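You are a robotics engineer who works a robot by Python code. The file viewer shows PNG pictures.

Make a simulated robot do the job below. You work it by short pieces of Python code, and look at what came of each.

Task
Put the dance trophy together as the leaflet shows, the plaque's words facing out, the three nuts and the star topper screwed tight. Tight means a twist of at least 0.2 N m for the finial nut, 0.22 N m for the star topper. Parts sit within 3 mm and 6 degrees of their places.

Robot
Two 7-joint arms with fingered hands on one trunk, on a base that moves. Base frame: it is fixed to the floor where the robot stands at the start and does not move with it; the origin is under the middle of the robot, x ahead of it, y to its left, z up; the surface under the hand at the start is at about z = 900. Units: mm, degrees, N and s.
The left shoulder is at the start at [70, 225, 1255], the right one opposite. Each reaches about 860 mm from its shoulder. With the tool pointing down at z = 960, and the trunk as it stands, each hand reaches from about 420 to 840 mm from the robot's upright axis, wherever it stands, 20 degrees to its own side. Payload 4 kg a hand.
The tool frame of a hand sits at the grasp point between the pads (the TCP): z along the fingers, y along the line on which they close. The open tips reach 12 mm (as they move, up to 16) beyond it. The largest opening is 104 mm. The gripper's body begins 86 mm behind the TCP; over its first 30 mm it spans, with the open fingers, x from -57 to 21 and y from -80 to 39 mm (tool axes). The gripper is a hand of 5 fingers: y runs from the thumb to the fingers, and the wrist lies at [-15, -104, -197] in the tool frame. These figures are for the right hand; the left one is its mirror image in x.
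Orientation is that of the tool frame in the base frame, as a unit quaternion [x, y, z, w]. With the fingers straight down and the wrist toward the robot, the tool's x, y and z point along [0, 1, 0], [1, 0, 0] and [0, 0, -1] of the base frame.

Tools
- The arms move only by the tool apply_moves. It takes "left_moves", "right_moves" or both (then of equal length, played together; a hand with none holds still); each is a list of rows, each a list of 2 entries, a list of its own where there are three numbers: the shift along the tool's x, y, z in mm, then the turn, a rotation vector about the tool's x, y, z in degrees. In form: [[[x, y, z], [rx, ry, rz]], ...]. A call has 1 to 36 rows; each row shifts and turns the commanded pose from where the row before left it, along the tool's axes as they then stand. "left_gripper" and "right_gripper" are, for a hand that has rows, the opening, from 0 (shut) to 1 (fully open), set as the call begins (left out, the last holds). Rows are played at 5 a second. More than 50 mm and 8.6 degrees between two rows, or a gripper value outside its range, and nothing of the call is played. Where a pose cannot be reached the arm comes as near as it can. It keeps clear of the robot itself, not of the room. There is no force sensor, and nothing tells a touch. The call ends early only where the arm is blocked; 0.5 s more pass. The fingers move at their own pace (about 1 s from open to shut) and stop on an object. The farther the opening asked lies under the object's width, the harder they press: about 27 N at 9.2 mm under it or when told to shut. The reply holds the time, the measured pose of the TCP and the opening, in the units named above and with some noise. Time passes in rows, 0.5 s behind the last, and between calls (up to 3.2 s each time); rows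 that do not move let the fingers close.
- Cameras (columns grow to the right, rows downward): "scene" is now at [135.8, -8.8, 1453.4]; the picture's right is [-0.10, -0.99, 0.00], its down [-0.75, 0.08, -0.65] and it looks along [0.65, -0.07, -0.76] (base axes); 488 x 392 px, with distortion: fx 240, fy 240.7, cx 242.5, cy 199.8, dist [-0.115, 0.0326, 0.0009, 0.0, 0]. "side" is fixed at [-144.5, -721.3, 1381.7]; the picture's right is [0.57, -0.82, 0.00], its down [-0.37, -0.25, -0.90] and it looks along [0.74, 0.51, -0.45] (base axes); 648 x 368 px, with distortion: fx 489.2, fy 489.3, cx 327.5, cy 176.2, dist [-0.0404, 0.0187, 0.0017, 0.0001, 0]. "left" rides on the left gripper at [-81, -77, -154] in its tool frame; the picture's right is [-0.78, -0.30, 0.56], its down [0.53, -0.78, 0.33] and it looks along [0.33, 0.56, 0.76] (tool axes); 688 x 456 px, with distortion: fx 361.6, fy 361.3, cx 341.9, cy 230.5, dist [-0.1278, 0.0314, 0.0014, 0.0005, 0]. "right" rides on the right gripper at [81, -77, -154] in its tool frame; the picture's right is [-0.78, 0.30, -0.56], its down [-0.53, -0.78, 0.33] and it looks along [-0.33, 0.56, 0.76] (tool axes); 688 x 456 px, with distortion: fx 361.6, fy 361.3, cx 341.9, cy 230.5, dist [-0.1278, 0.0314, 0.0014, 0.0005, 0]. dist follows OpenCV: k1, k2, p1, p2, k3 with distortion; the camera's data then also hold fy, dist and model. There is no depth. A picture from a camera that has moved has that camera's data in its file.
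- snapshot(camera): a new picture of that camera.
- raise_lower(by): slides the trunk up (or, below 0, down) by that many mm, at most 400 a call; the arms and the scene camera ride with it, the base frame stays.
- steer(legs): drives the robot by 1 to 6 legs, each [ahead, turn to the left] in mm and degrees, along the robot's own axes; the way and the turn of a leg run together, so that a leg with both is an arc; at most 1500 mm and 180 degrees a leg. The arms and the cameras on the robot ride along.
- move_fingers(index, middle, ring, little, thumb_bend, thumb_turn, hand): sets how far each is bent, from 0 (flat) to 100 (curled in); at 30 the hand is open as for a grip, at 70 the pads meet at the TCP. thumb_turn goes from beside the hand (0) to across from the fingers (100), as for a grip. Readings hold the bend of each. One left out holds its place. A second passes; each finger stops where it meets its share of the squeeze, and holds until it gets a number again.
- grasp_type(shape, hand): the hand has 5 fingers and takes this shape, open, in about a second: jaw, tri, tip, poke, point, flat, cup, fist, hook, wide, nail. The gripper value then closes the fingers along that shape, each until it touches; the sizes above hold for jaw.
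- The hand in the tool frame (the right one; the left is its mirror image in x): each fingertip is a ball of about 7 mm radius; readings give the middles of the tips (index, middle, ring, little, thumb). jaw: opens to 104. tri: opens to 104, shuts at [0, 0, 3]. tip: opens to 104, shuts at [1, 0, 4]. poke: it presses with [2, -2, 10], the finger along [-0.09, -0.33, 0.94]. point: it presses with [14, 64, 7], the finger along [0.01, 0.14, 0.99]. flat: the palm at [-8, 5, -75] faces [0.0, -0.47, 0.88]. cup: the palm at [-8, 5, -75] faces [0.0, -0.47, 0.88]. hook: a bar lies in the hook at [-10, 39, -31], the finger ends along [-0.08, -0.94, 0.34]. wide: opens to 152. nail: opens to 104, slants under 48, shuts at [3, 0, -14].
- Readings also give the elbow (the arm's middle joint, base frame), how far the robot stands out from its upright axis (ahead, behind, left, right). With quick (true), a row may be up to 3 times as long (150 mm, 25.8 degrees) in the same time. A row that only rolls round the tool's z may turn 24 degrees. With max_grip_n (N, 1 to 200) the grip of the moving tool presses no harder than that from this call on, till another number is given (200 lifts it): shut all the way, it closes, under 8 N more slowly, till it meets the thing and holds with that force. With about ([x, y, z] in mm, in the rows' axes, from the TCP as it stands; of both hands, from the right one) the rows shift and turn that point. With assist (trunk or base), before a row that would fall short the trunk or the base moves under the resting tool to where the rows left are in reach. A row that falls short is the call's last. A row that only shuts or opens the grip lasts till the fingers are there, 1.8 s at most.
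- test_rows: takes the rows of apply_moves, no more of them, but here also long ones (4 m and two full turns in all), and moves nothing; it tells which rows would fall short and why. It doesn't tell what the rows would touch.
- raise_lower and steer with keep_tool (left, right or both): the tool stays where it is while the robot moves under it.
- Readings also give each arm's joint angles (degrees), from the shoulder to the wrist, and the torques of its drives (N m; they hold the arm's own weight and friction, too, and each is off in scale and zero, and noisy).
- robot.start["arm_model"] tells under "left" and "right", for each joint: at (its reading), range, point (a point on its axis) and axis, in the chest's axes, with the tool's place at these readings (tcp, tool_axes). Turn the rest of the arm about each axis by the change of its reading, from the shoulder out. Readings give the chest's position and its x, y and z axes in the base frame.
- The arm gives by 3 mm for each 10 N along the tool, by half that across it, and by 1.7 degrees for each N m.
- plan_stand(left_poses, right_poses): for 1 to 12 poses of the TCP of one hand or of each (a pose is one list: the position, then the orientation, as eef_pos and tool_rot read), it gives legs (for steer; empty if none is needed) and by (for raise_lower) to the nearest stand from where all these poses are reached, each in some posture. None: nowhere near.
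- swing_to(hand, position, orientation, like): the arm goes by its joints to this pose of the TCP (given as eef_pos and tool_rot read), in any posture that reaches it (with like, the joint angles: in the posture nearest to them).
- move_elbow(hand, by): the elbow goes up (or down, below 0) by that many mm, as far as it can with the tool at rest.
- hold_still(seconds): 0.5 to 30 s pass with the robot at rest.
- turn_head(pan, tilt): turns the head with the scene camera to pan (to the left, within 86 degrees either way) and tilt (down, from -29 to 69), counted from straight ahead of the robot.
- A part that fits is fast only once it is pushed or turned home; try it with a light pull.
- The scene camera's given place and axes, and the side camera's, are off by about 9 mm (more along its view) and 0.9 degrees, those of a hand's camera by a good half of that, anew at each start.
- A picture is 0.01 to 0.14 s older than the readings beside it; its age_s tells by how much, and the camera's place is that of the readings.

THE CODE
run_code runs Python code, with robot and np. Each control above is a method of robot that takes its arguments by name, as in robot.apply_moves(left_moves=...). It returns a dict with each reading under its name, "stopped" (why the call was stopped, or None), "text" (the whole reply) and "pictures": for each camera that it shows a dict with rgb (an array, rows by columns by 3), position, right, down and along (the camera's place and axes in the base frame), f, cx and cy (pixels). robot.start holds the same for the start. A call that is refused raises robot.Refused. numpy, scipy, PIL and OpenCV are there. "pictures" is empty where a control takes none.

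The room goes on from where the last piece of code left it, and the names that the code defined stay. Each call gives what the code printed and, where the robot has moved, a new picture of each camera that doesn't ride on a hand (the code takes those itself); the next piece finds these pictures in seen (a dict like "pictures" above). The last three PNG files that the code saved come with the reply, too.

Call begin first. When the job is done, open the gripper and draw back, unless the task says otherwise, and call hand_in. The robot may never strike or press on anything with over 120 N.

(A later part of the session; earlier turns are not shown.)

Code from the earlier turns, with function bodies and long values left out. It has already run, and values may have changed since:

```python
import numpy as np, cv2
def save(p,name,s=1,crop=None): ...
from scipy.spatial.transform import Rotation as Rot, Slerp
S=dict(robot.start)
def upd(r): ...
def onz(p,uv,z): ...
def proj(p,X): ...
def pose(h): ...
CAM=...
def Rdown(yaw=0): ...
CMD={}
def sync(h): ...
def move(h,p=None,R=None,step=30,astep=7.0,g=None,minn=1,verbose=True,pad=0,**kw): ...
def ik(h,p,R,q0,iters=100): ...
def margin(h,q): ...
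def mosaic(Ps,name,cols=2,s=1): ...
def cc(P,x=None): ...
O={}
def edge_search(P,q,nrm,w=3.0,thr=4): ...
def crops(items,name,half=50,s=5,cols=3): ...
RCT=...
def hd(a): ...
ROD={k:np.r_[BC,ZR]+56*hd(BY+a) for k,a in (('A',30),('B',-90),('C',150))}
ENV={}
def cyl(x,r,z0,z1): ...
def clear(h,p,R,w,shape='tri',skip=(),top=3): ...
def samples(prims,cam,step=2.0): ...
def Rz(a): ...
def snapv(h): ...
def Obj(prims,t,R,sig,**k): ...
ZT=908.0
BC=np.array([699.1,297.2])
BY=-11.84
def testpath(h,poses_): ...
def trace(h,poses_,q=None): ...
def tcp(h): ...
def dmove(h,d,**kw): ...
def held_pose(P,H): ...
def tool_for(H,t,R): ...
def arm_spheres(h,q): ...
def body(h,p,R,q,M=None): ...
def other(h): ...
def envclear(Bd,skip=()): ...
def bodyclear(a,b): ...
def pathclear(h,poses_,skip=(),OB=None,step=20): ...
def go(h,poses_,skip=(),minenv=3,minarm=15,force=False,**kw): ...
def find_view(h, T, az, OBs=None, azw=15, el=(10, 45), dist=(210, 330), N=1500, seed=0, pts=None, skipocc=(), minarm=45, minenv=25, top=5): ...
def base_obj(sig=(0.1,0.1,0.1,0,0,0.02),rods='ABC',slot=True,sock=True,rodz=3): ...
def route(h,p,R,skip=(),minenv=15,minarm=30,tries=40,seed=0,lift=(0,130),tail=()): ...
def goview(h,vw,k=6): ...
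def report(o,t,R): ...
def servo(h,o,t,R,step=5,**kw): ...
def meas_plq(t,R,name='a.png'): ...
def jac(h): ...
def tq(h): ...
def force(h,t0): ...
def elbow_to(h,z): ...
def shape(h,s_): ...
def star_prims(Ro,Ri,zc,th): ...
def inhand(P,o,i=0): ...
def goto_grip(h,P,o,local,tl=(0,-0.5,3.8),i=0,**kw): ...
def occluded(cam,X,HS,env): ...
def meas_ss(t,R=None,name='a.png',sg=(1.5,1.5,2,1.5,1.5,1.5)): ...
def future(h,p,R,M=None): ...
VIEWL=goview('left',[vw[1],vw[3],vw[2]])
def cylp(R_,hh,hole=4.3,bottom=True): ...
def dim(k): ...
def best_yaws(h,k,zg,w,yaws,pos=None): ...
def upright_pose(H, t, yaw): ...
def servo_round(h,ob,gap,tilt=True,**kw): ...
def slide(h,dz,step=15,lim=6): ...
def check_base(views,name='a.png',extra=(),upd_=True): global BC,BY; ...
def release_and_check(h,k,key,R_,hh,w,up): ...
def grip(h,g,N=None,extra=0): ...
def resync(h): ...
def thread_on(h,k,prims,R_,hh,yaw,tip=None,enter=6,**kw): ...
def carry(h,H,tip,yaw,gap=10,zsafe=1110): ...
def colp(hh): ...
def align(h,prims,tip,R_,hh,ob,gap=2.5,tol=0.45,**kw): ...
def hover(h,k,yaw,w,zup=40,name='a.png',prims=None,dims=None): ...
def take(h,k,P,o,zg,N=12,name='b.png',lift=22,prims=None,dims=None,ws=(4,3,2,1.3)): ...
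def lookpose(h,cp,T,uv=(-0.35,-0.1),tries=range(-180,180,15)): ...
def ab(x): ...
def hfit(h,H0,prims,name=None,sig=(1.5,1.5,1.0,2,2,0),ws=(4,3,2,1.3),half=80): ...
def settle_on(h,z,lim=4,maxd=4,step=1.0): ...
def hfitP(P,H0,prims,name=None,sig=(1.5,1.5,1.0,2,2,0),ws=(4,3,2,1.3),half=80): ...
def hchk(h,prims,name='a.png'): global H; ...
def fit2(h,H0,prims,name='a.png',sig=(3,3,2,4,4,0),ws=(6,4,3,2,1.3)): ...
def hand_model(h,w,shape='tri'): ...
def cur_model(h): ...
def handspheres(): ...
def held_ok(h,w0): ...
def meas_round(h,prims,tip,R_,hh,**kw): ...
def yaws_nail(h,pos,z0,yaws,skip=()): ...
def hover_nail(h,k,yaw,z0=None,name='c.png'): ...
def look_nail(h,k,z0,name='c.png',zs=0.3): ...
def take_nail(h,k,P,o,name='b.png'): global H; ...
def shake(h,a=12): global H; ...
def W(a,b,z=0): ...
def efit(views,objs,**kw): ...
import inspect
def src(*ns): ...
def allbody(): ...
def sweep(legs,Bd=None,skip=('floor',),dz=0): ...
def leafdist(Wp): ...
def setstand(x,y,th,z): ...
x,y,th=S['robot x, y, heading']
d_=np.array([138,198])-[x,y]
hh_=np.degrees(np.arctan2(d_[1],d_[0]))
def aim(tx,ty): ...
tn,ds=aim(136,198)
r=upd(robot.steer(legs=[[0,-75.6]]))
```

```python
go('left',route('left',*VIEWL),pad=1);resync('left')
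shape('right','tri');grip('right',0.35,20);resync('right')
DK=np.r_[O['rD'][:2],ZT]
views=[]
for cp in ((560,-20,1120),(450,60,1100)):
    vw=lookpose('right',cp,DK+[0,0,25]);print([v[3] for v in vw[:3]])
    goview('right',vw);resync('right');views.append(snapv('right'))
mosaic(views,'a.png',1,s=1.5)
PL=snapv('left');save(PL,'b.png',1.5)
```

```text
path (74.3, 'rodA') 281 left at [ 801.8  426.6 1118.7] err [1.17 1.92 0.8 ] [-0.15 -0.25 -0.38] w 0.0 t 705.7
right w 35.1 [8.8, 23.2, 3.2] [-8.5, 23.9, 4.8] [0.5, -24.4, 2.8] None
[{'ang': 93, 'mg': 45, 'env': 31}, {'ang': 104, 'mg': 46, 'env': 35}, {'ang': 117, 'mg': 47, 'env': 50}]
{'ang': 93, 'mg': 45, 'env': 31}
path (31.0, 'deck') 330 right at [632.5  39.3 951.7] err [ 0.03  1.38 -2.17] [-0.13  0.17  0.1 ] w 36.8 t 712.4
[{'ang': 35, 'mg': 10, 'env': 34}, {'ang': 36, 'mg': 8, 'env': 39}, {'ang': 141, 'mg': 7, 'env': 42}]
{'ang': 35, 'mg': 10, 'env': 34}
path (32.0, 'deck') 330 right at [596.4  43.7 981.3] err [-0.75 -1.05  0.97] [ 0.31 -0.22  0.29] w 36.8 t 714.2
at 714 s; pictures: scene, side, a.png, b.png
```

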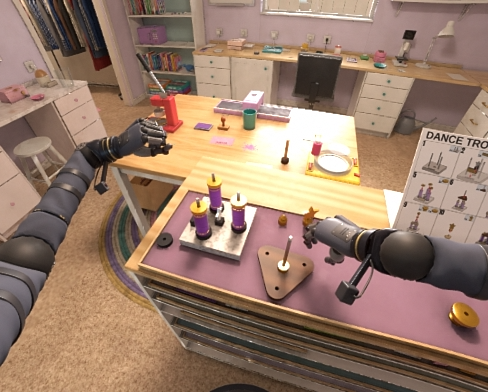

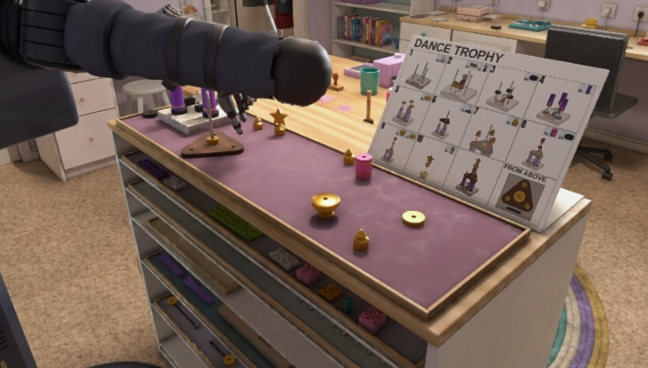

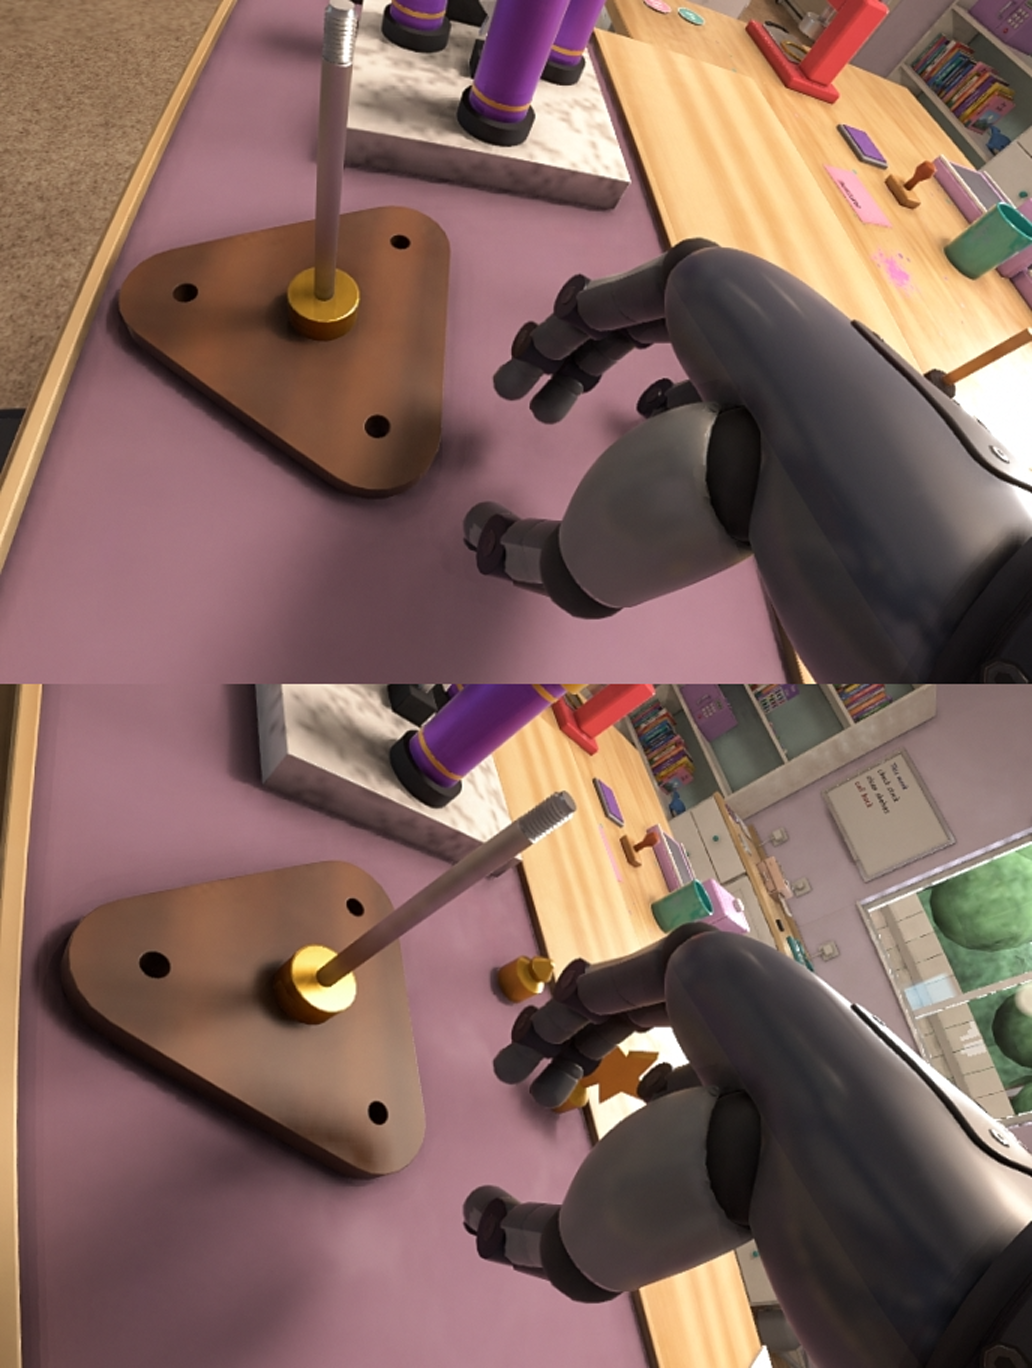

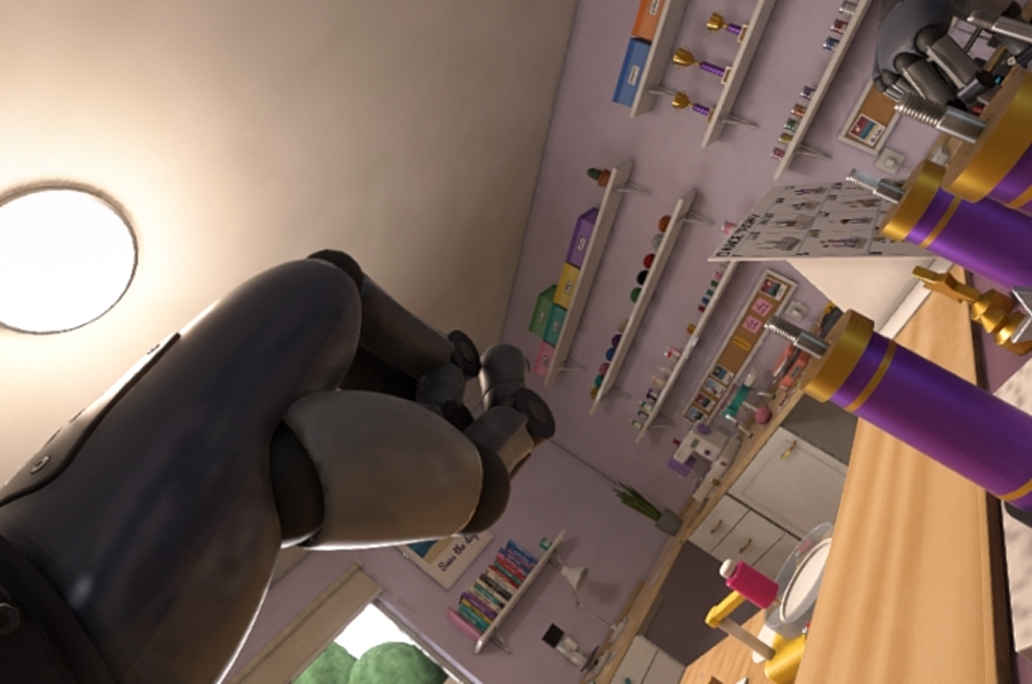

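```python
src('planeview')
DV=views
def deck_prims(rh=4.65,hub=(13,12),rodL=128,dsd=None,rc=None,holes=True,th=12):
    pr=[]
    if holes: pr+=[('circ',np.r_[56*hd(a)[:2],th],rh,'hole') for a in (0,120,240)]
    pr+=[('circ',(0,0,th+hub[1]),hub[0],'top'),('sil',(0,0),hub[0],th,th+hub[1]),('sil',(0,0),4,th+hub[1]+3,th+rodL-16)]
    return pr
o=efit(DV,[Obj(deck_prims(hub=(14,14))[:3]+[('sil',(0,0),4,40,120)],DK,Rz(44.3),[2,2,0.5,0,0,2],self=['deck'],name='deck',step=1.0)],ws=(5,3,2,1.3),name='a.png',s=3,crop=(DK+[0,0,30],150),store=True)
DKo=o[0];DY=44.3+DKo['d'][5];DK=DKo['t'].copy();print(DK,DY)
# outline radial profile
for P in DV:
    Q=cc(P);out=[]
    for a in range(0,360,10):
        u=hd(DY+a);r0={0:80,10:78,20:66,30:58,40:53,50:50,60:49}[min(a%120,120-a%120)]
        X=DK+[0,0,12]+u*r0;q=proj(Q,X);q2=proj(Q,X+u);sc=np.linalg.norm(q2-q);nr=(q2-q)/sc
        if np.dot(u,Q['position']-X)>0: continue
        e,ok,g=edge_search(Q,q,nr,10);Xe=onz(Q,e[0],DK[2]+12);out.append((a,round(float(np.linalg.norm((Xe-DK)[:2])),1)))
    print(out)
```

```text
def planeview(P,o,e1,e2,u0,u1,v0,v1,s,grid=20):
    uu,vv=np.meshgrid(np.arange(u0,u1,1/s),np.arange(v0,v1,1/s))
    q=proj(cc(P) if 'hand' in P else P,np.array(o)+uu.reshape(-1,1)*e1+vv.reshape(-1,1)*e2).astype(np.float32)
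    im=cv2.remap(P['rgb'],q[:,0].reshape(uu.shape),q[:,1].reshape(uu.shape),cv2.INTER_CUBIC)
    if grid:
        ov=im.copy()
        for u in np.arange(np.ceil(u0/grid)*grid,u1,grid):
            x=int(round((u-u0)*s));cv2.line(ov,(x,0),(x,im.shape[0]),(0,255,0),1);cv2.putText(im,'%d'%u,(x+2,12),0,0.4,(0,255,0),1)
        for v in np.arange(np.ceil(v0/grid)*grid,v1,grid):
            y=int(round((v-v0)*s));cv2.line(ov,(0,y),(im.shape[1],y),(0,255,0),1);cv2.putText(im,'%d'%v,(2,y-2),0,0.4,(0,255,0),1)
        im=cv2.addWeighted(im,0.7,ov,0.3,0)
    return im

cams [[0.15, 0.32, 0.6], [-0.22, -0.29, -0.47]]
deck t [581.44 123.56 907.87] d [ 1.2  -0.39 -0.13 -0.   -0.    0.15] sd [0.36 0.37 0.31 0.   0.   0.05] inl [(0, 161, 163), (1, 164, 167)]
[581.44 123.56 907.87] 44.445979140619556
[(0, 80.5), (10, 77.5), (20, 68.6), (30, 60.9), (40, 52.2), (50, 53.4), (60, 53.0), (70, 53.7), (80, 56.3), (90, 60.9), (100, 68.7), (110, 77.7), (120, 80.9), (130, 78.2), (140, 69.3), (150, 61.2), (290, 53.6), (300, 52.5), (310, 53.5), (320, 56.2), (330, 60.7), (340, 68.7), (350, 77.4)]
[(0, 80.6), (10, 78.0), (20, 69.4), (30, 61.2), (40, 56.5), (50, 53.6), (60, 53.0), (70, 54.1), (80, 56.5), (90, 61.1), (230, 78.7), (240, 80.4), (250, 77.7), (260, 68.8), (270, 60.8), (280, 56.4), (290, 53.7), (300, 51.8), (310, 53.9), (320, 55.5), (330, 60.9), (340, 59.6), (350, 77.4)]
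at 714 s; pictures: a.png
```

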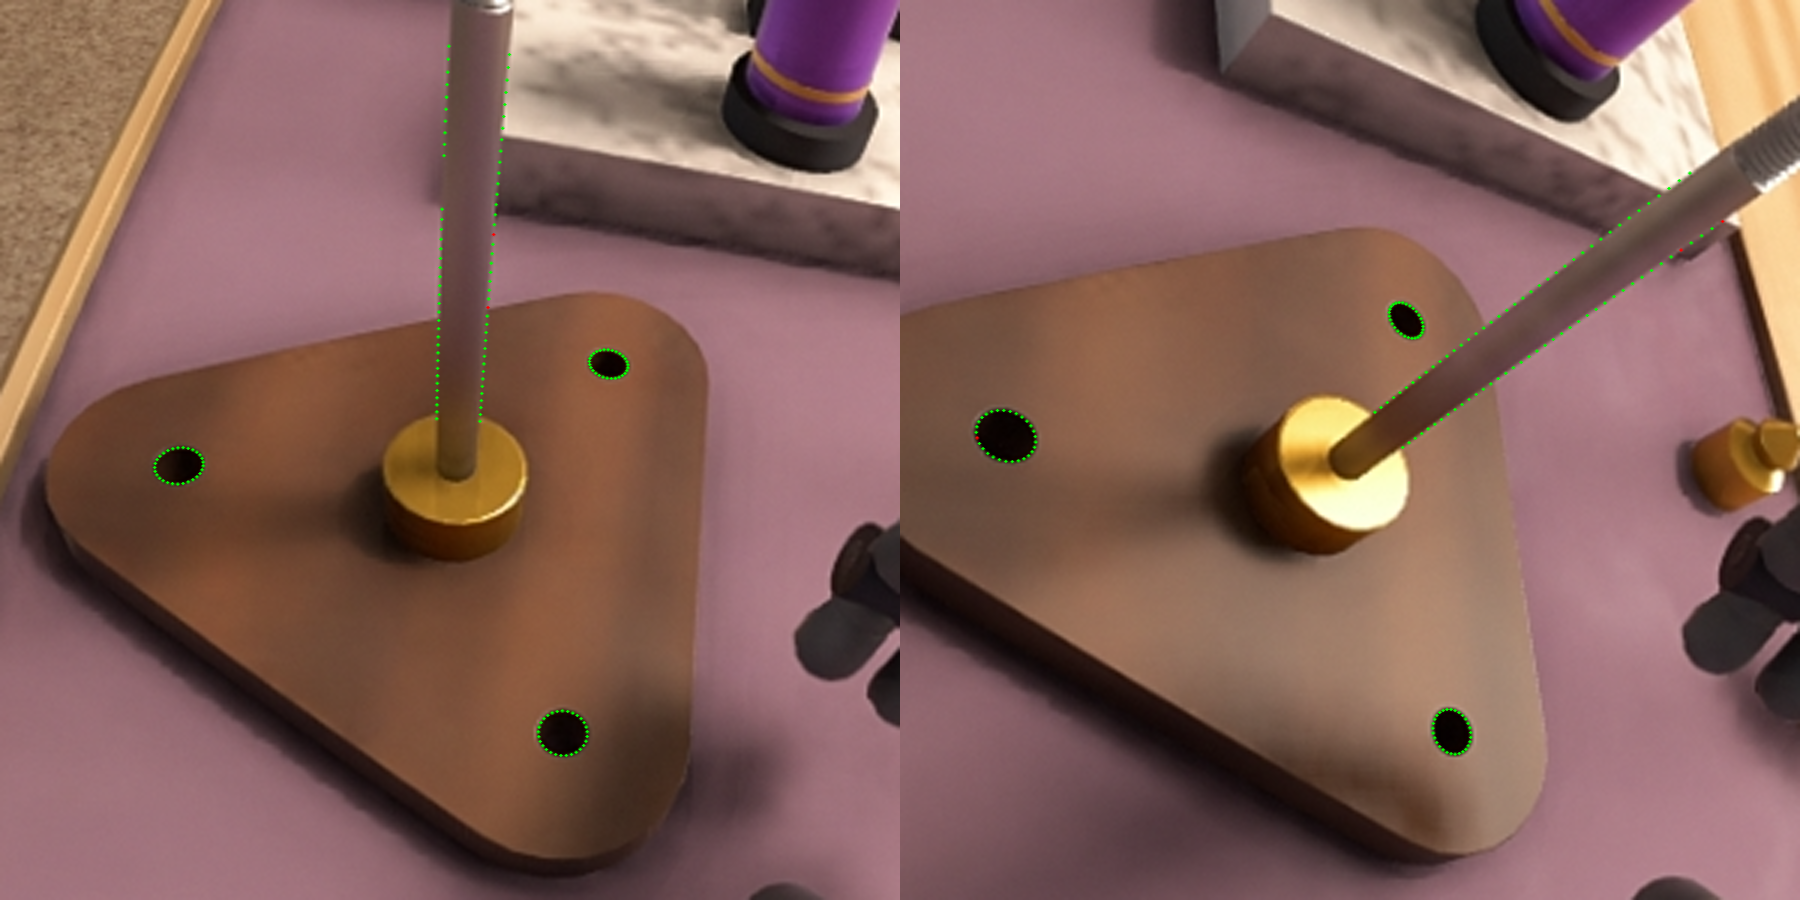

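```python
best=[]
for Rh in (13,14,15):
  for hh in (12,14,16):
    o=efit(DV,[Obj([('circ',(0,0,12+hh),Rh,'top'),('sil',(0,0),Rh,12,12+hh)],DK,np.eye(3),[0.1,0.1,0.1,0,0,0],self=['deck'],name='hub',step=1.0)],ws=(3,2),verbose=False,camsig=(0.02,0.002))
    X,T=samples([('circ',(0,0,12+hh),Rh,'top')],cc(DV[0])['position']-DK,1.0);tot=0
    for P in DV:
        Q=cc(P);q=proj(Q,X+DK);tt=proj(Q,X+DK+0.05*T)-q;tt/=np.linalg.norm(tt,axis=1,keepdims=True);nr=np.c_[tt[:,1],-tt[:,0]];e,ok,g=edge_search(Q,q,nr,4);tot+=np.median(np.abs(np.sum((e-q)*nr,1)))
    best.append((round(tot,2),Rh,hh))
print(sorted(best)[:3])
crops([(P,DK+[0,0,138]) for P in DV],'a.png',half=30,s=10,cols=2)
for P in DV: print([ (z,np.round(proj(cc(P),DK+[0,0,z])[0],1)) for z in (136,138,140,142)])
for psi in (0,15,30,45,60):
    out=[]
    for p,y in ((DK+[0,0,95],psi+26.3),(np.r_[BC[:2],1165],psi)):
        q,ok=ik('right',p,Rdown(y),S['right_joint angles']);out.append((ok,round(margin('right',q).min()),np.round(q),clear('right',p,Rdown(y),30,skip=('deck',),top=1)))
    print(psi,out)
```

```text
[(np.float64(0.66), 14, 14), (np.float64(2.52), 13, 14), (np.float64(2.75), 13, 12)]
crop 0 origin 197 -18
crop 1 origin 342 52
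[(136, array([226.3,  16.7])), (138, array([226.7,  11.6])), (140, array([227.1,   6.3])), (142, array([227.6,   1. ]))]
[(136, array([367.8,  85.1])), (138, array([371.8,  82.3])), (140, array([375.8,  79.4])), (142, array([379.9,  76.6]))]
0 [(True, 13, array([ 75.,  45., -86., 131.,  45., -74.,  64.]), [('table', 83.4)]), (True, 17, array([ 93.,   1., -75.,  83.,  54., -98.,  75.]), [('rodA', 89.4)])]
15 [(True, 16, array([ 79.,  48., -89., 128.,  54., -61.,  46.]), [('table', 83.4)]), (True, 27, array([ 94.,   6., -77.,  86.,  60., -88.,  63.]), [('rodA', 89.9)])]
30 [(True, 20, array([ 83.,  50., -94., 124.,  67., -51.,  25.]), [('gB', 82.3)]), (True, 32, array([ 95.,   9., -78.,  87.,  67., -78.,  48.]), [('rodA', 89.5)])]
45 [(True, 25, array([ 88.,  49., -98., 119.,  84., -45.,  -1.]), [('table', 83.4)]), (True, 35, array([ 96.,  12., -80.,  85.,  77., -70.,  31.]), [('rodA', 89.4)])]
60 [(True, 31, array([  90.,   47., -100.,  113.,  102.,  -46.,  -27.]), [('table', 83.4)]), (True, 36, array([ 97.,  13., -82.,  80.,  89., -64.,  10.]), [('rodA', 90.3)])]
at 714 s; pictures: a.png
```

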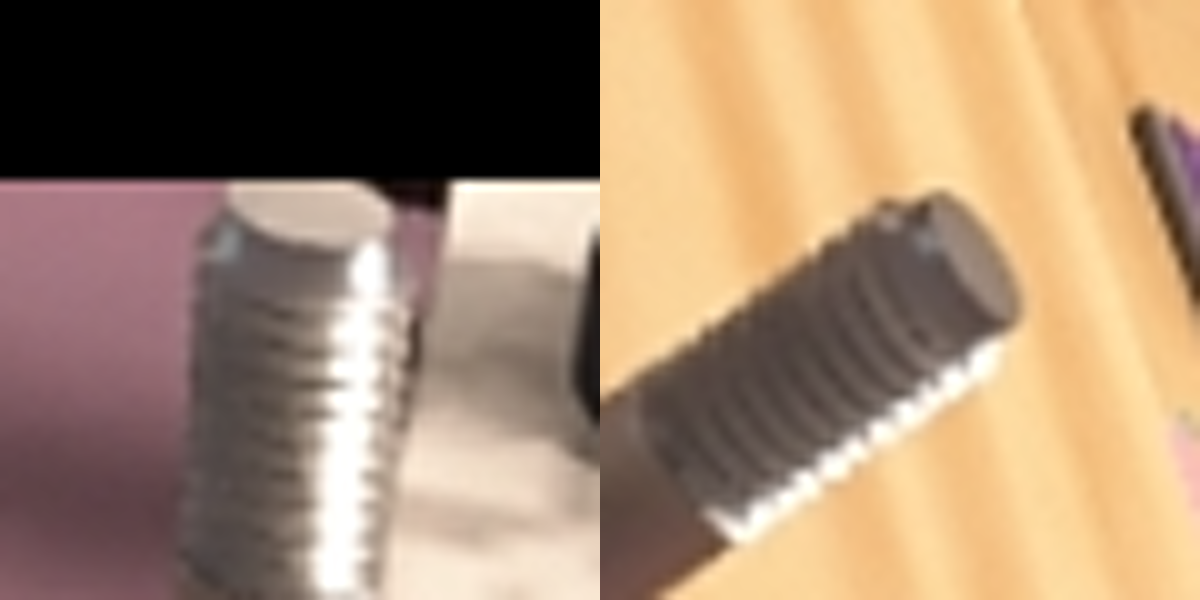

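```python
def deck_prims(th=12,rr=24.85,under=True,rod=(29,88)):
    pr=[('circ',np.r_[56*hd(a)[:2],th],4.65,'hole') for a in (0,120,240)]
    pr+=[('circ',(0,0,26),14,'top'),('sil',(0,0),14,12,26),('sil',(0,0),4,*rod)]
    for a in (0,120,240):
        c0=56*hd(a);c1=56*hd(a+120);nn=hd(a+60)
        pr.append(('seg',c0+nn*25+[0,0,th],c1+nn*25+[0,0,th],[(0,0,1),tuple(nn)]))
        pr.append(('seg',c0+nn*25,c1+nn*25,[(0,0,-1),tuple(nn)]))
        for b in range(-60,60,15):
            e0=c0+rr*hd(a+b);e1=c0+rr*hd(a+b+15);n2=hd(a+b+7.5)
            pr.append(('seg',e0+[0,0,th],e1+[0,0,th],[(0,0,1),tuple(n2)]));pr.append(('seg',e0,e1,[(0,0,-1),tuple(n2)]))
        pr.append(('sil',c0[:2],rr,0.5,th-0.5))
        if under: pr.append(('under',c0,4.65))
    return pr
_samples0=globals().get('_samples0',samples)
def samples(prims,cam,step=2.0):
    base_=[p for p in prims if p[0]!='under' and not (p[0]=='sil' and 24<p[2]<26)]
    X,T=_samples0(base_,cam,step);X=[X];T=[T]
    for p in prims:
        if p[0]=='under':
            d=cam-p[1];d=d/np.linalg.norm(d)
            if d[2]<-0.15:
                an=np.linspace(0,2*np.pi,24,endpoint=False);u=np.c_[np.cos(an),np.sin(an),0*an];X.append(p[1]+p[2]*u);T.append(np.c_[-u[:,1],u[:,0],0*an])
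        elif p[0]=='sil' and 24<p[2]<26:
            x,t=_samples0([p],cam,1.0);c0=np.array(p[1]);k=((x[:,:2]-c0)@(c0/56))/p[2]>0.5;X.append(x[k]);T.append(t[k])
    return np.vstack(X),np.vstack(T)
DP=deck_prims()
o=efit(DV,[Obj(DP,DK,Rz(DY),[1,1,0.5,1,1,1],self=['deck'],name='deck',step=1.5)],ws=(3,2,1.3),name='a.png',s=2,crop=(DK+[0,0,30],170))
OBf=future('right',np.r_[BC[:2],1165],Rdown(45))
tips=np.array([ROD[k] for k in 'ABC'])
ENV['fut']=[cyl(BC,82,1066,1090)]
vwL=find_view('left',np.r_[BC[:2],1066],95,OBs=[OBf],azw=25,el=(-20,-11),dist=(190,260),pts=tips-[0,0,3],skipocc=('rodA','rodB','rodC','fut'),N=2500)
ENV.pop('fut')
```

```text
cams [[0.02, -0.03, 0.16], [-0.01, 0.02, -0.13]]
deck t [581.37 123.62 907.84] d [-0.07  0.06 -0.03 -0.02  0.12  0.03] sd [0.35 0.35 0.3  0.05 0.04 0.04] inl [(0, 475, 490), (1, 412, 447)]
[810.77 339.02 992.49] {'D': 194, 'az': 94, 'el': -18, 'env': 27, 'arm': 143, 'mg': 16, 'occ': np.float64(0.0), 'ang': 47}
[ 830.12  355.34 1053.59] {'D': 200, 'az': 89, 'el': -12, 'env': 31, 'arm': 104, 'mg': 19, 'occ': np.float64(0.0), 'ang': 21}
[ 823.95  375.71 1057.77] {'D': 210, 'az': 93, 'el': -13, 'env': 35, 'arm': 105, 'mg': 18, 'occ': np.float64(0.0), 'ang': 17}
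[ 815.28  373.79 1099.96] {'D': 199, 'az': 91, 'el': -18, 'env': 31, 'arm': 81, 'mg': 13, 'occ': np.float64(0.0), 'ang': 20}
[ 812.15  372.62 1058.75] {'D': 200, 'az': 100, 'el': -15, 'env': 27, 'arm': 102, 'mg': 13, 'occ': np.float64(0.0), 'ang': 26}
at 714 s; pictures: a.png
```

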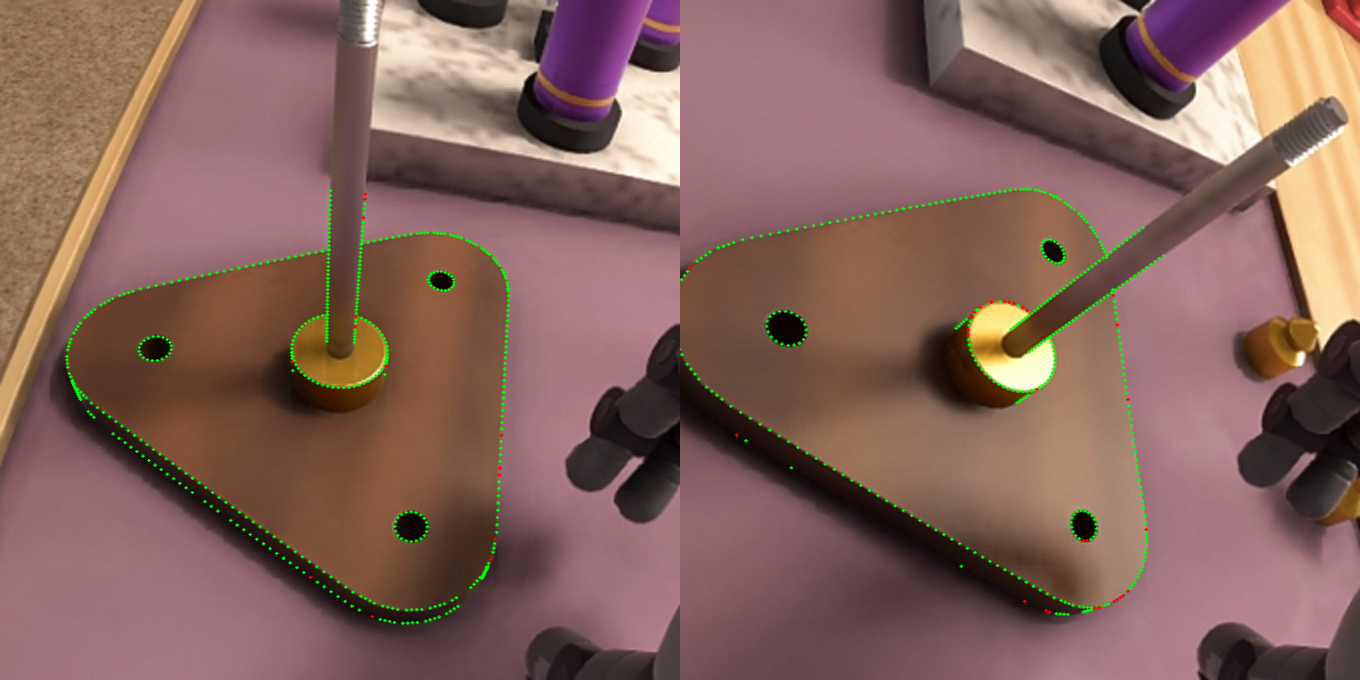

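```python
DK=np.r_[o[0]['t'][:2],ZT];DY=44.45
def deck_env(t,yaw):
    z=t[2];return [cyl(t,4,z,z+142),cyl(t,14,z,z+26),cyl(t,55,z,z+12)]+[cyl(t+56*hd(yaw+a),25,z,z+12) for a in (0,120,240)]+[cyl(t+49*hd(yaw+a)*1.0+0,25,z,z+12) for a in (0,120,240)]
ENV['deck']=deck_env(DK,DY)
VIEWD=goview('left',[vwL[2],vwL[1]]);resync('left')
R=Rdown(71.3);pg=DK+[0,0,100]
print([clear('right',pg+[0,0,z],R,30,top=2) for z in (0,20,40,60)])
resync('right');p0,R0_=CMD['right']
rt_=route('right',pg+[0,0,70],R,tail=[(pg,R)]);print(len(rt_));go('right',rt_,pad=1);resync('right');move('right',pg+[0,0,70],R,pad=1)
P=snapv('right');o=efit([P],[Obj(deck_prims(rod=(29,122)),DK,Rz(DY),[2,2,0.3,0,0,1],self=['deck'],name='deck',step=1.5)],ws=(4,3,2,1.3),name='a.png',s=2)[0]
PL=snapv('left');save(PL,'b.png',1.5)
```

```text
{'D': 210, 'az': 93, 'el': -13, 'env': 35, 'arm': 105, 'mg': 18, 'occ': np.float64(0.0), 'ang': 17}
path (58.7, 'gA') 330 left at [ 825.8  374.3 1057.2] err [ 1.85 -1.41 -0.57] [-0.3   0.05 -0.14] w 0.0 t 715.1
[[('deck', 11.5), ('gB', 84.1)], [('deck', 11.5), ('gB', 86.6)], [('deck', 11.5), ('gB', 92.7)], [('deck', 16.6), ('gB', 99.6)]]
2
path (24.9, 'deck') 269 right at [ 580.2  121.8 1076.5] err [-1.17 -1.82 -1.5 ] [-0.02 -0.11 -0.41] w 36.8 t 717.9
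right at [ 582.6  124.9 1077.7] err [ 1.23  1.28 -0.3 ] [-0.13 -0.09  0.17] w 36.8 t 718.4
cams [[0.04, 0.01, -0.33]]
deck t [580.72 123.47 908.12] d [-0.64 -0.15  0.12  0.    0.    0.03] sd [0.52 0.51 0.26 0.   0.   0.07] inl [(0, 429, 452)]
at 718 s; pictures: scene, side, a.png, b.png
```

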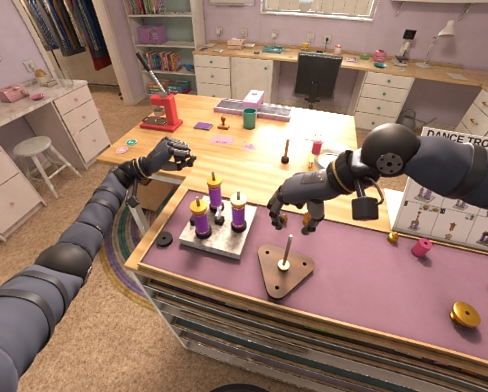

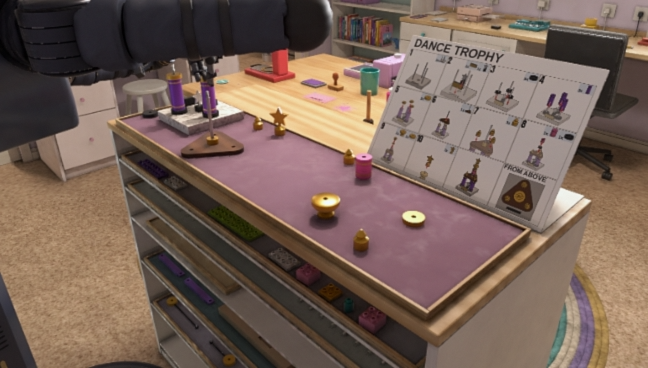

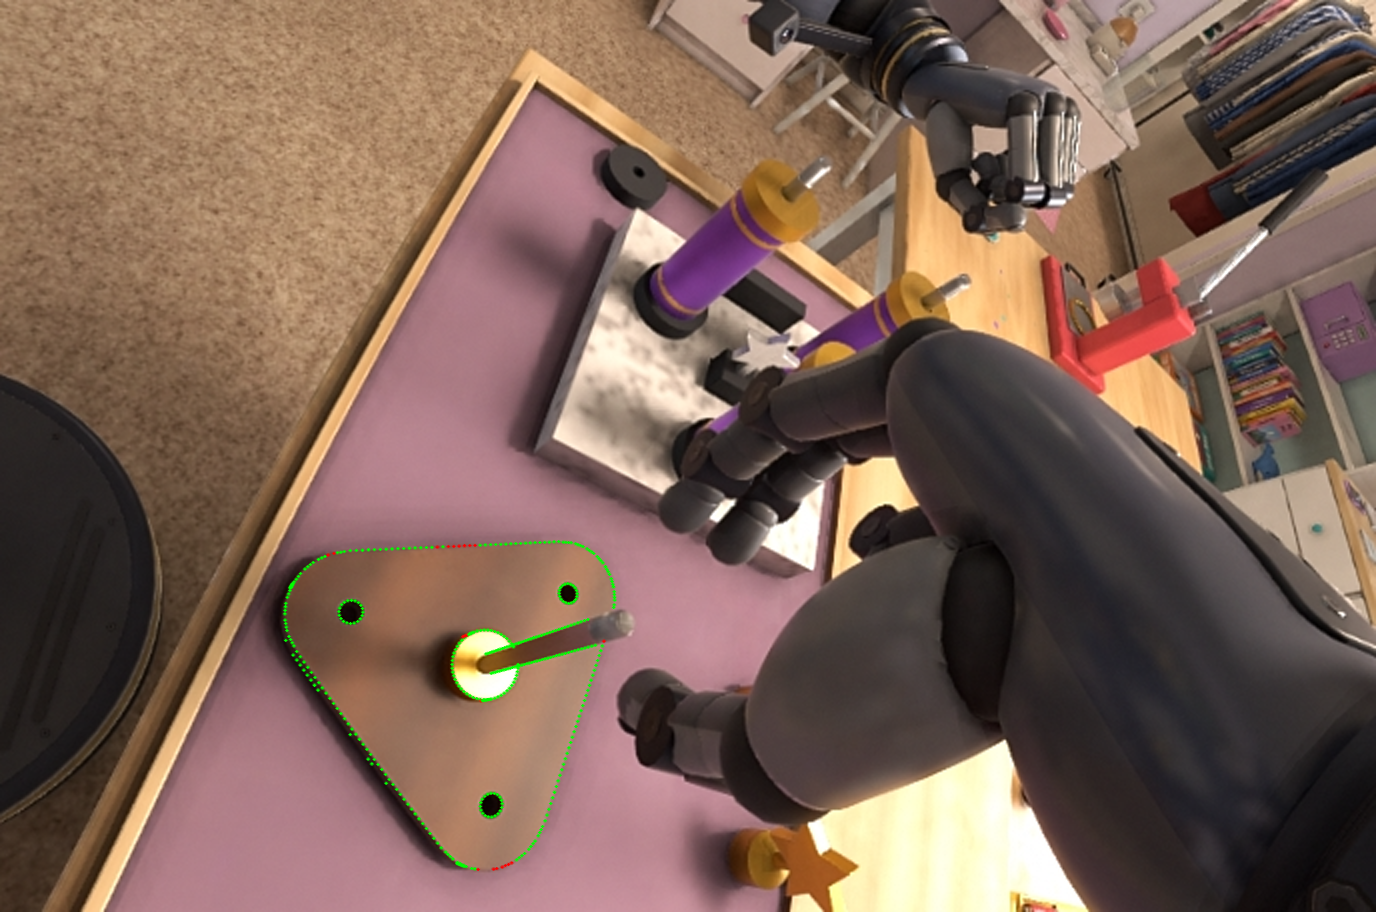

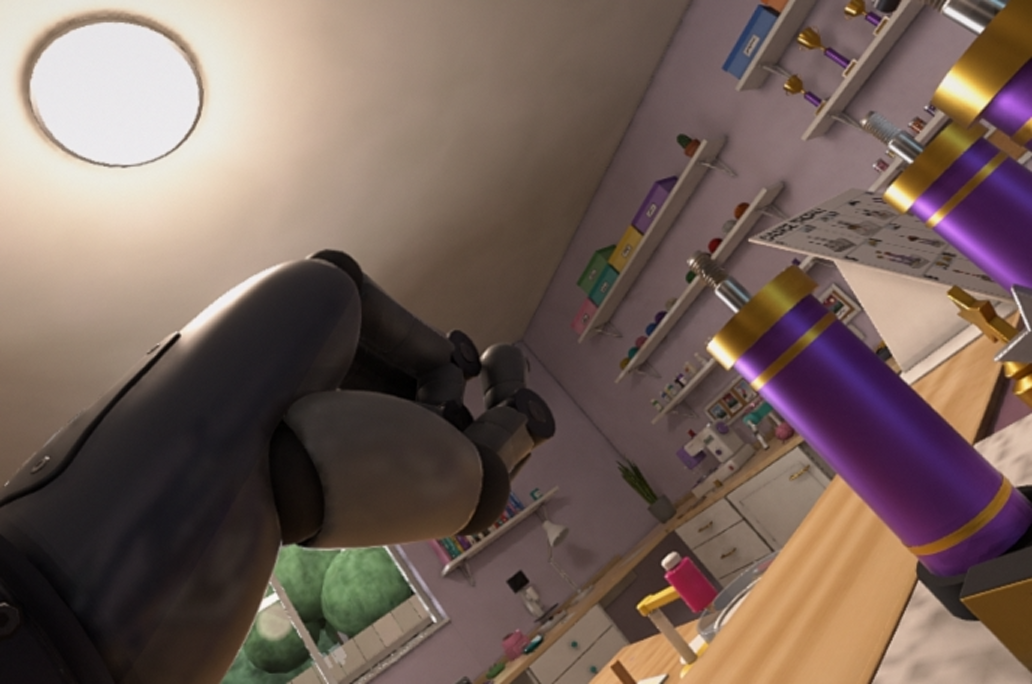

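```python
def inframe(h,p,R,pts,mg=12):
    cp=p+R@CAM[h][0];c_=(np.array(pts)-cp)@(RCT[h]@R.T).T
    if (c_[:,2]<10).any(): return np.zeros(len(c_),bool)
    x=c_[:,0]/c_[:,2];y=c_[:,1]/c_[:,2];r2=x*x+y*y;f=1-0.1278*r2+0.0314*r2*r2;u=361.6*x*f+342;v=361.3*y*f+230.5
    return (u>mg)&(u<688-mg)&(v>mg)&(v<456-mg)
def find_view2(h,T,az,OBs=None,azw=15,el=(10,45),dist=(210,330),N=2500,seed=0,pts=None,fpts=None,skipocc=(),minarm=45,minenv=25,top=5,maxang=110,occ=()):
    rs=np.random.RandomState(seed);o_=other(h);T=np.array(T,float)
    OBs=[body(o_,*CMD[o_],S[o_+'_joint angles'])] if OBs is None else OBs
    M=cur_model(h);q0=np.array(S[h+'_joint angles']);sg=-1 if h=='right' else 1;out=[]
    pts=np.array([T]) if pts is None else np.array(pts);fpts=pts if fpts is None else np.vstack([pts,fpts])
    env=[ob for k,v in ENV.items() if k not in list(skipocc)+['table','floor','cabinet','shelf','table2'] for ob in v]+list(occ)
    for i in range(N):
        a=az+rs.uniform(-azw,azw);e=rs.uniform(*el);D=rs.uniform(*dist)
        cp=T+D*(hd(a)*np.cos(np.radians(e))+[0,0,np.sin(np.radians(e))])
        dc=np.array([sg*rs.uniform(0.2,0.7),rs.uniform(-0.42,0.42),1]);dc/=np.linalg.norm(dc);dt=RCT[h].T@dc
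        dw=(T-cp)/D;R=Rot.align_vectors([dw],[dt])[0].as_matrix();R=Rot.from_rotvec(dw*rs.uniform(-np.pi,np.pi)).as_matrix()@R
        p=cp-R@CAM[h][0];ang=np.degrees(np.linalg.norm(Rot.from_matrix(R@CMD[h][1].T).as_rotvec()))
        if ang>maxang or not inframe(h,p,R,fpts).all(): continue
        Hs=np.c_[M[:,:3]@R.T+p,M[:,3]]
        if envclear(Hs[::3])[0]<minenv or min(bodyclear(Hs,b) for b in OBs)<minarm: continue
        q,ok=ik(h,p,R,q0,25)
        if not ok or margin(h,q).min()<8: continue
        Bd=body(h,p,R,q,M);ec=envclear(Bd)[0];bc=min(bodyclear(Bd,b) for b in OBs)
        if ec<minenv or bc<minarm: continue
        oc=occluded(cp,pts,np.vstack([OBs[0],Hs]),env).mean()
        out.append((D+abs(a-az)*1+ang*0.3+oc*400-min(margin(h,q).min(),25)*1.5,p,R,dict(D=round(D),az=round(a),el=round(e),env=round(ec),arm=round(bc),mg=round(margin(h,q).min()),occ=round(float(oc),2),ang=round(ang))))
    out.sort(key=lambda x:x[0])
    for x in out[:top]: print(x[1],x[3])
    return out
ENV['fut']=[cyl(BC,82,1066,1090)]
rim=np.array([np.r_[BC[:2],1078]+78*hd(BY+a) for a in (30,150,-90)])
vwL=find_view2('left',np.r_[BC[:2],1066],95,OBs=[OBf],azw=25,el=(-20,-11),dist=(200,290),pts=tips-[0,0,3],fpts=rim,skipocc=('rodA','rodB','rodC','fut'),N=9000)
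ENV.pop('fut')
VIEWD=goview('left',vwL);resync('left');PL=snapv('left');save(PL,'b.png',1.5)
```

```text
[ 806.35  374.47 1063.47] {'D': 214, 'az': 96, 'el': -18, 'env': 29, 'arm': 103, 'mg': 17, 'occ': 0.0, 'ang': 18}
[ 754.7   394.21 1138.87] {'D': 210, 'az': 97, 'el': -19, 'env': 32, 'arm': 56, 'mg': 21, 'occ': 0.0, 'ang': 52}
[ 795.98  366.47 1013.7 ] {'D': 221, 'az': 97, 'el': -13, 'env': 28, 'arm': 129, 'mg': 23, 'occ': 0.0, 'ang': 26}
[ 782.63  382.5  1114.41] {'D': 213, 'az': 94, 'el': -17, 'env': 28, 'arm': 68, 'mg': 16, 'occ': 0.0, 'ang': 26}
[ 771.96  390.13 1118.46] {'D': 207, 'az': 104, 'el': -15, 'env': 28, 'arm': 62, 'mg': 17, 'occ': 0.0, 'ang': 25}
{'D': 214, 'az': 96, 'el': -18, 'env': 29, 'arm': 103, 'mg': 17, 'occ': 0.0, 'ang': 18}
path (57.1, 'gA') 264 left at [ 805.8  374.8 1063.8] err [-0.55  0.33  0.33] [ 0.33 -0.2   0.38] w 0.0 t 719.8
at 720 s; pictures: scene, side, b.png
```

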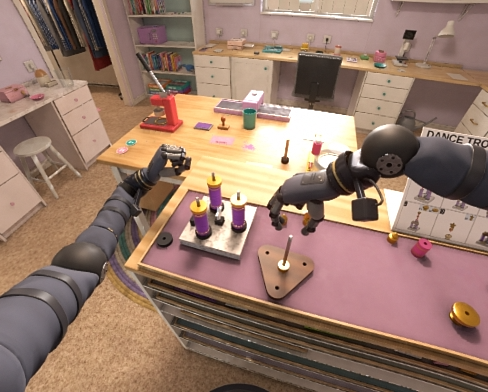

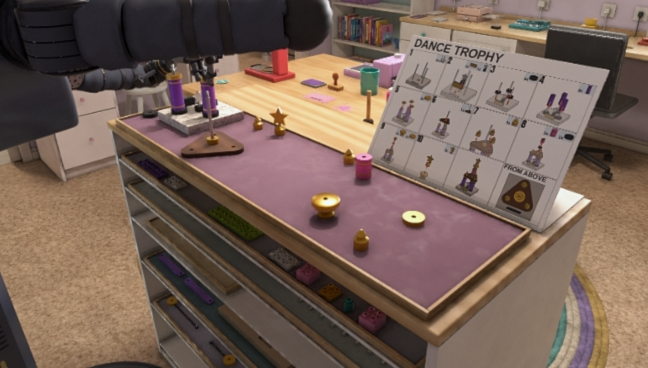

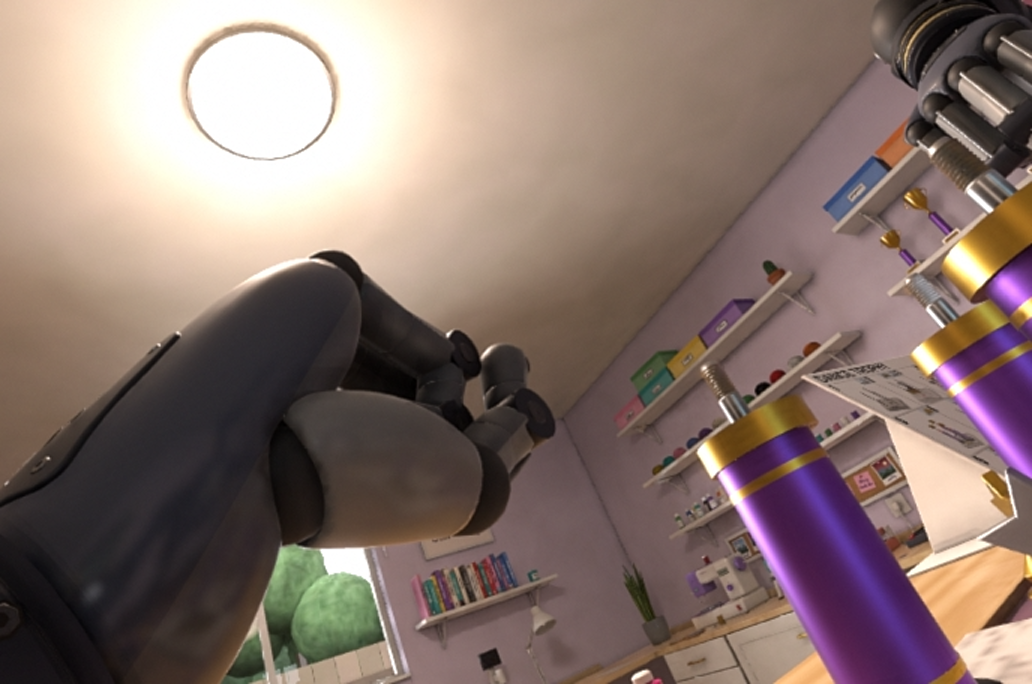

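```python
P=snapv('right');o=efit([P],[Obj(deck_prims(rod=(29,122)),DK,Rz(DY),[2,2,0.3,0,0,1],self=['deck'],name='deck',step=1.5)],ws=(4,3,2,1.3))[0]
goto_grip('right',P,o,[0,0,96],tl=(0,1.5,3.8),step=12,pad=1)
P=snapv('right');o=efit([P],[Obj(deck_prims(rod=(29,88)),DK,Rz(DY),[2,2,0.3,0,0,1],self=['deck'],name='deck',step=1.5)],ws=(4,3,2,1.3))[0]
goto_grip('right',P,o,[0,0,96],tl=(0,1.5,3.8),step=12,pad=1)
grip('right',0,14)
P=snapv('right');o=efit([P],[Obj(DP,DK,Rz(DY),[2,2,0.5,1,1,3],self=['deck'],name='deck',step=1.5)],ws=(5,3,2,1.3),name='a.png',s=2)[0]
H=inhand(P,o);print(H)
t0=tq('right');dmove('right',[0,0,12],step=4,pad=2);print('F',force('right',t0));ENV.pop('deck')
def dchk(name='b.png',sig=(1.5,1.5,1.5,2,2,3),ws=(6,4,2,1.3)):
    global H
    P=snapv('right');t,R=held_pose(P,H)
    o=efit([P],[Obj(DP,t,R,sig,name='deck',step=1.5)],ws=ws,name=name,s=2,verbose=False,camsig=(0.01,0.001))[0]
    H=inhand(P,o);print('t',P['t'],'deck',o['t'],'tilt',np.degrees(o['R'][:2,2]),'yaw',round(np.degrees(np.arctan2(o['R'][1,0],o['R'][0,0])),2),'H',H[0],'w',S['right_gripper_width'],S['right_fingertips'][0],S['right_fingertips'][1],S['right_fingertips'][4]);return o
o=dchk()
```

```text
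cams [[0.04, 0.02, -0.42]]
deck t [580.69 123.34 908.15] d [-0.68 -0.29  0.15  0.    0.    0.02] sd [0.52 0.51 0.26 0.   0.   0.07] inl [(0, 423, 453)]
shift [ -2.2   -2.27 -70.33]
right at [ 580.   121.8 1008.7] err [0.84 0.45 1.03] [-0.13 -0.09  0.17] w 36.8 t 721.7
cams [[0.03, -0.0, -0.47]]
deck t [580.87 123.63 908.17] d [-0.49  0.01  0.17  0.    0.   -0.02] sd [0.51 0.5  0.26 0.   0.   0.06] inl [(0, 412, 439)]
shift [ 0.1   0.19 -0.83]
right at [ 580.   122.3 1006.5] err [ 0.73  0.76 -0.34] [-0.13 -0.09  0.17] w 36.8 t 722.1
right w 0.0 [8.7, -0.4, 2.5] [-9.2, -0.2, 2.2] [0.7, -3.0, 0.2] None
  settled w 0.0 [8.4, -0.2, 2.1] [-9.2, -0.2, 2.2] [0.7, -3.0, 0.2]
cams [[0.01, -0.08, -0.37]]
deck t [581.24 124.87 908.37] d [-0.13  1.25  0.37  2.45  0.22 -1.56] sd [0.52 0.52 0.38 0.18 0.27 0.11] inl [(0, 140, 173)]
(array([ 0.71,  1.38, 99.7 ]), array([[-0.48,  0.88, -0.02],
       [ 0.88,  0.47, -0.04],
       [-0.03, -0.04, -1.  ]]))
right at [ 580.8  122.1 1020. ] err [1.53 0.56 1.16] [-0.04 -0.23  0.17] w 0.0 t 727.2
F [ 0.1  -0.2  -0.06]
t 727.2 deck [579.56 126.86 920.82] tilt [ 1.24 -1.15] yaw 43.83 H [ 1.76  3.94 99.14] w 0.0 [7.9, -2.1, 2.2] [-9.7, -0.4, 2.2] [0.5, -1.8, 1.1]
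at 727 s; pictures: scene, side, a.png, b.png
```

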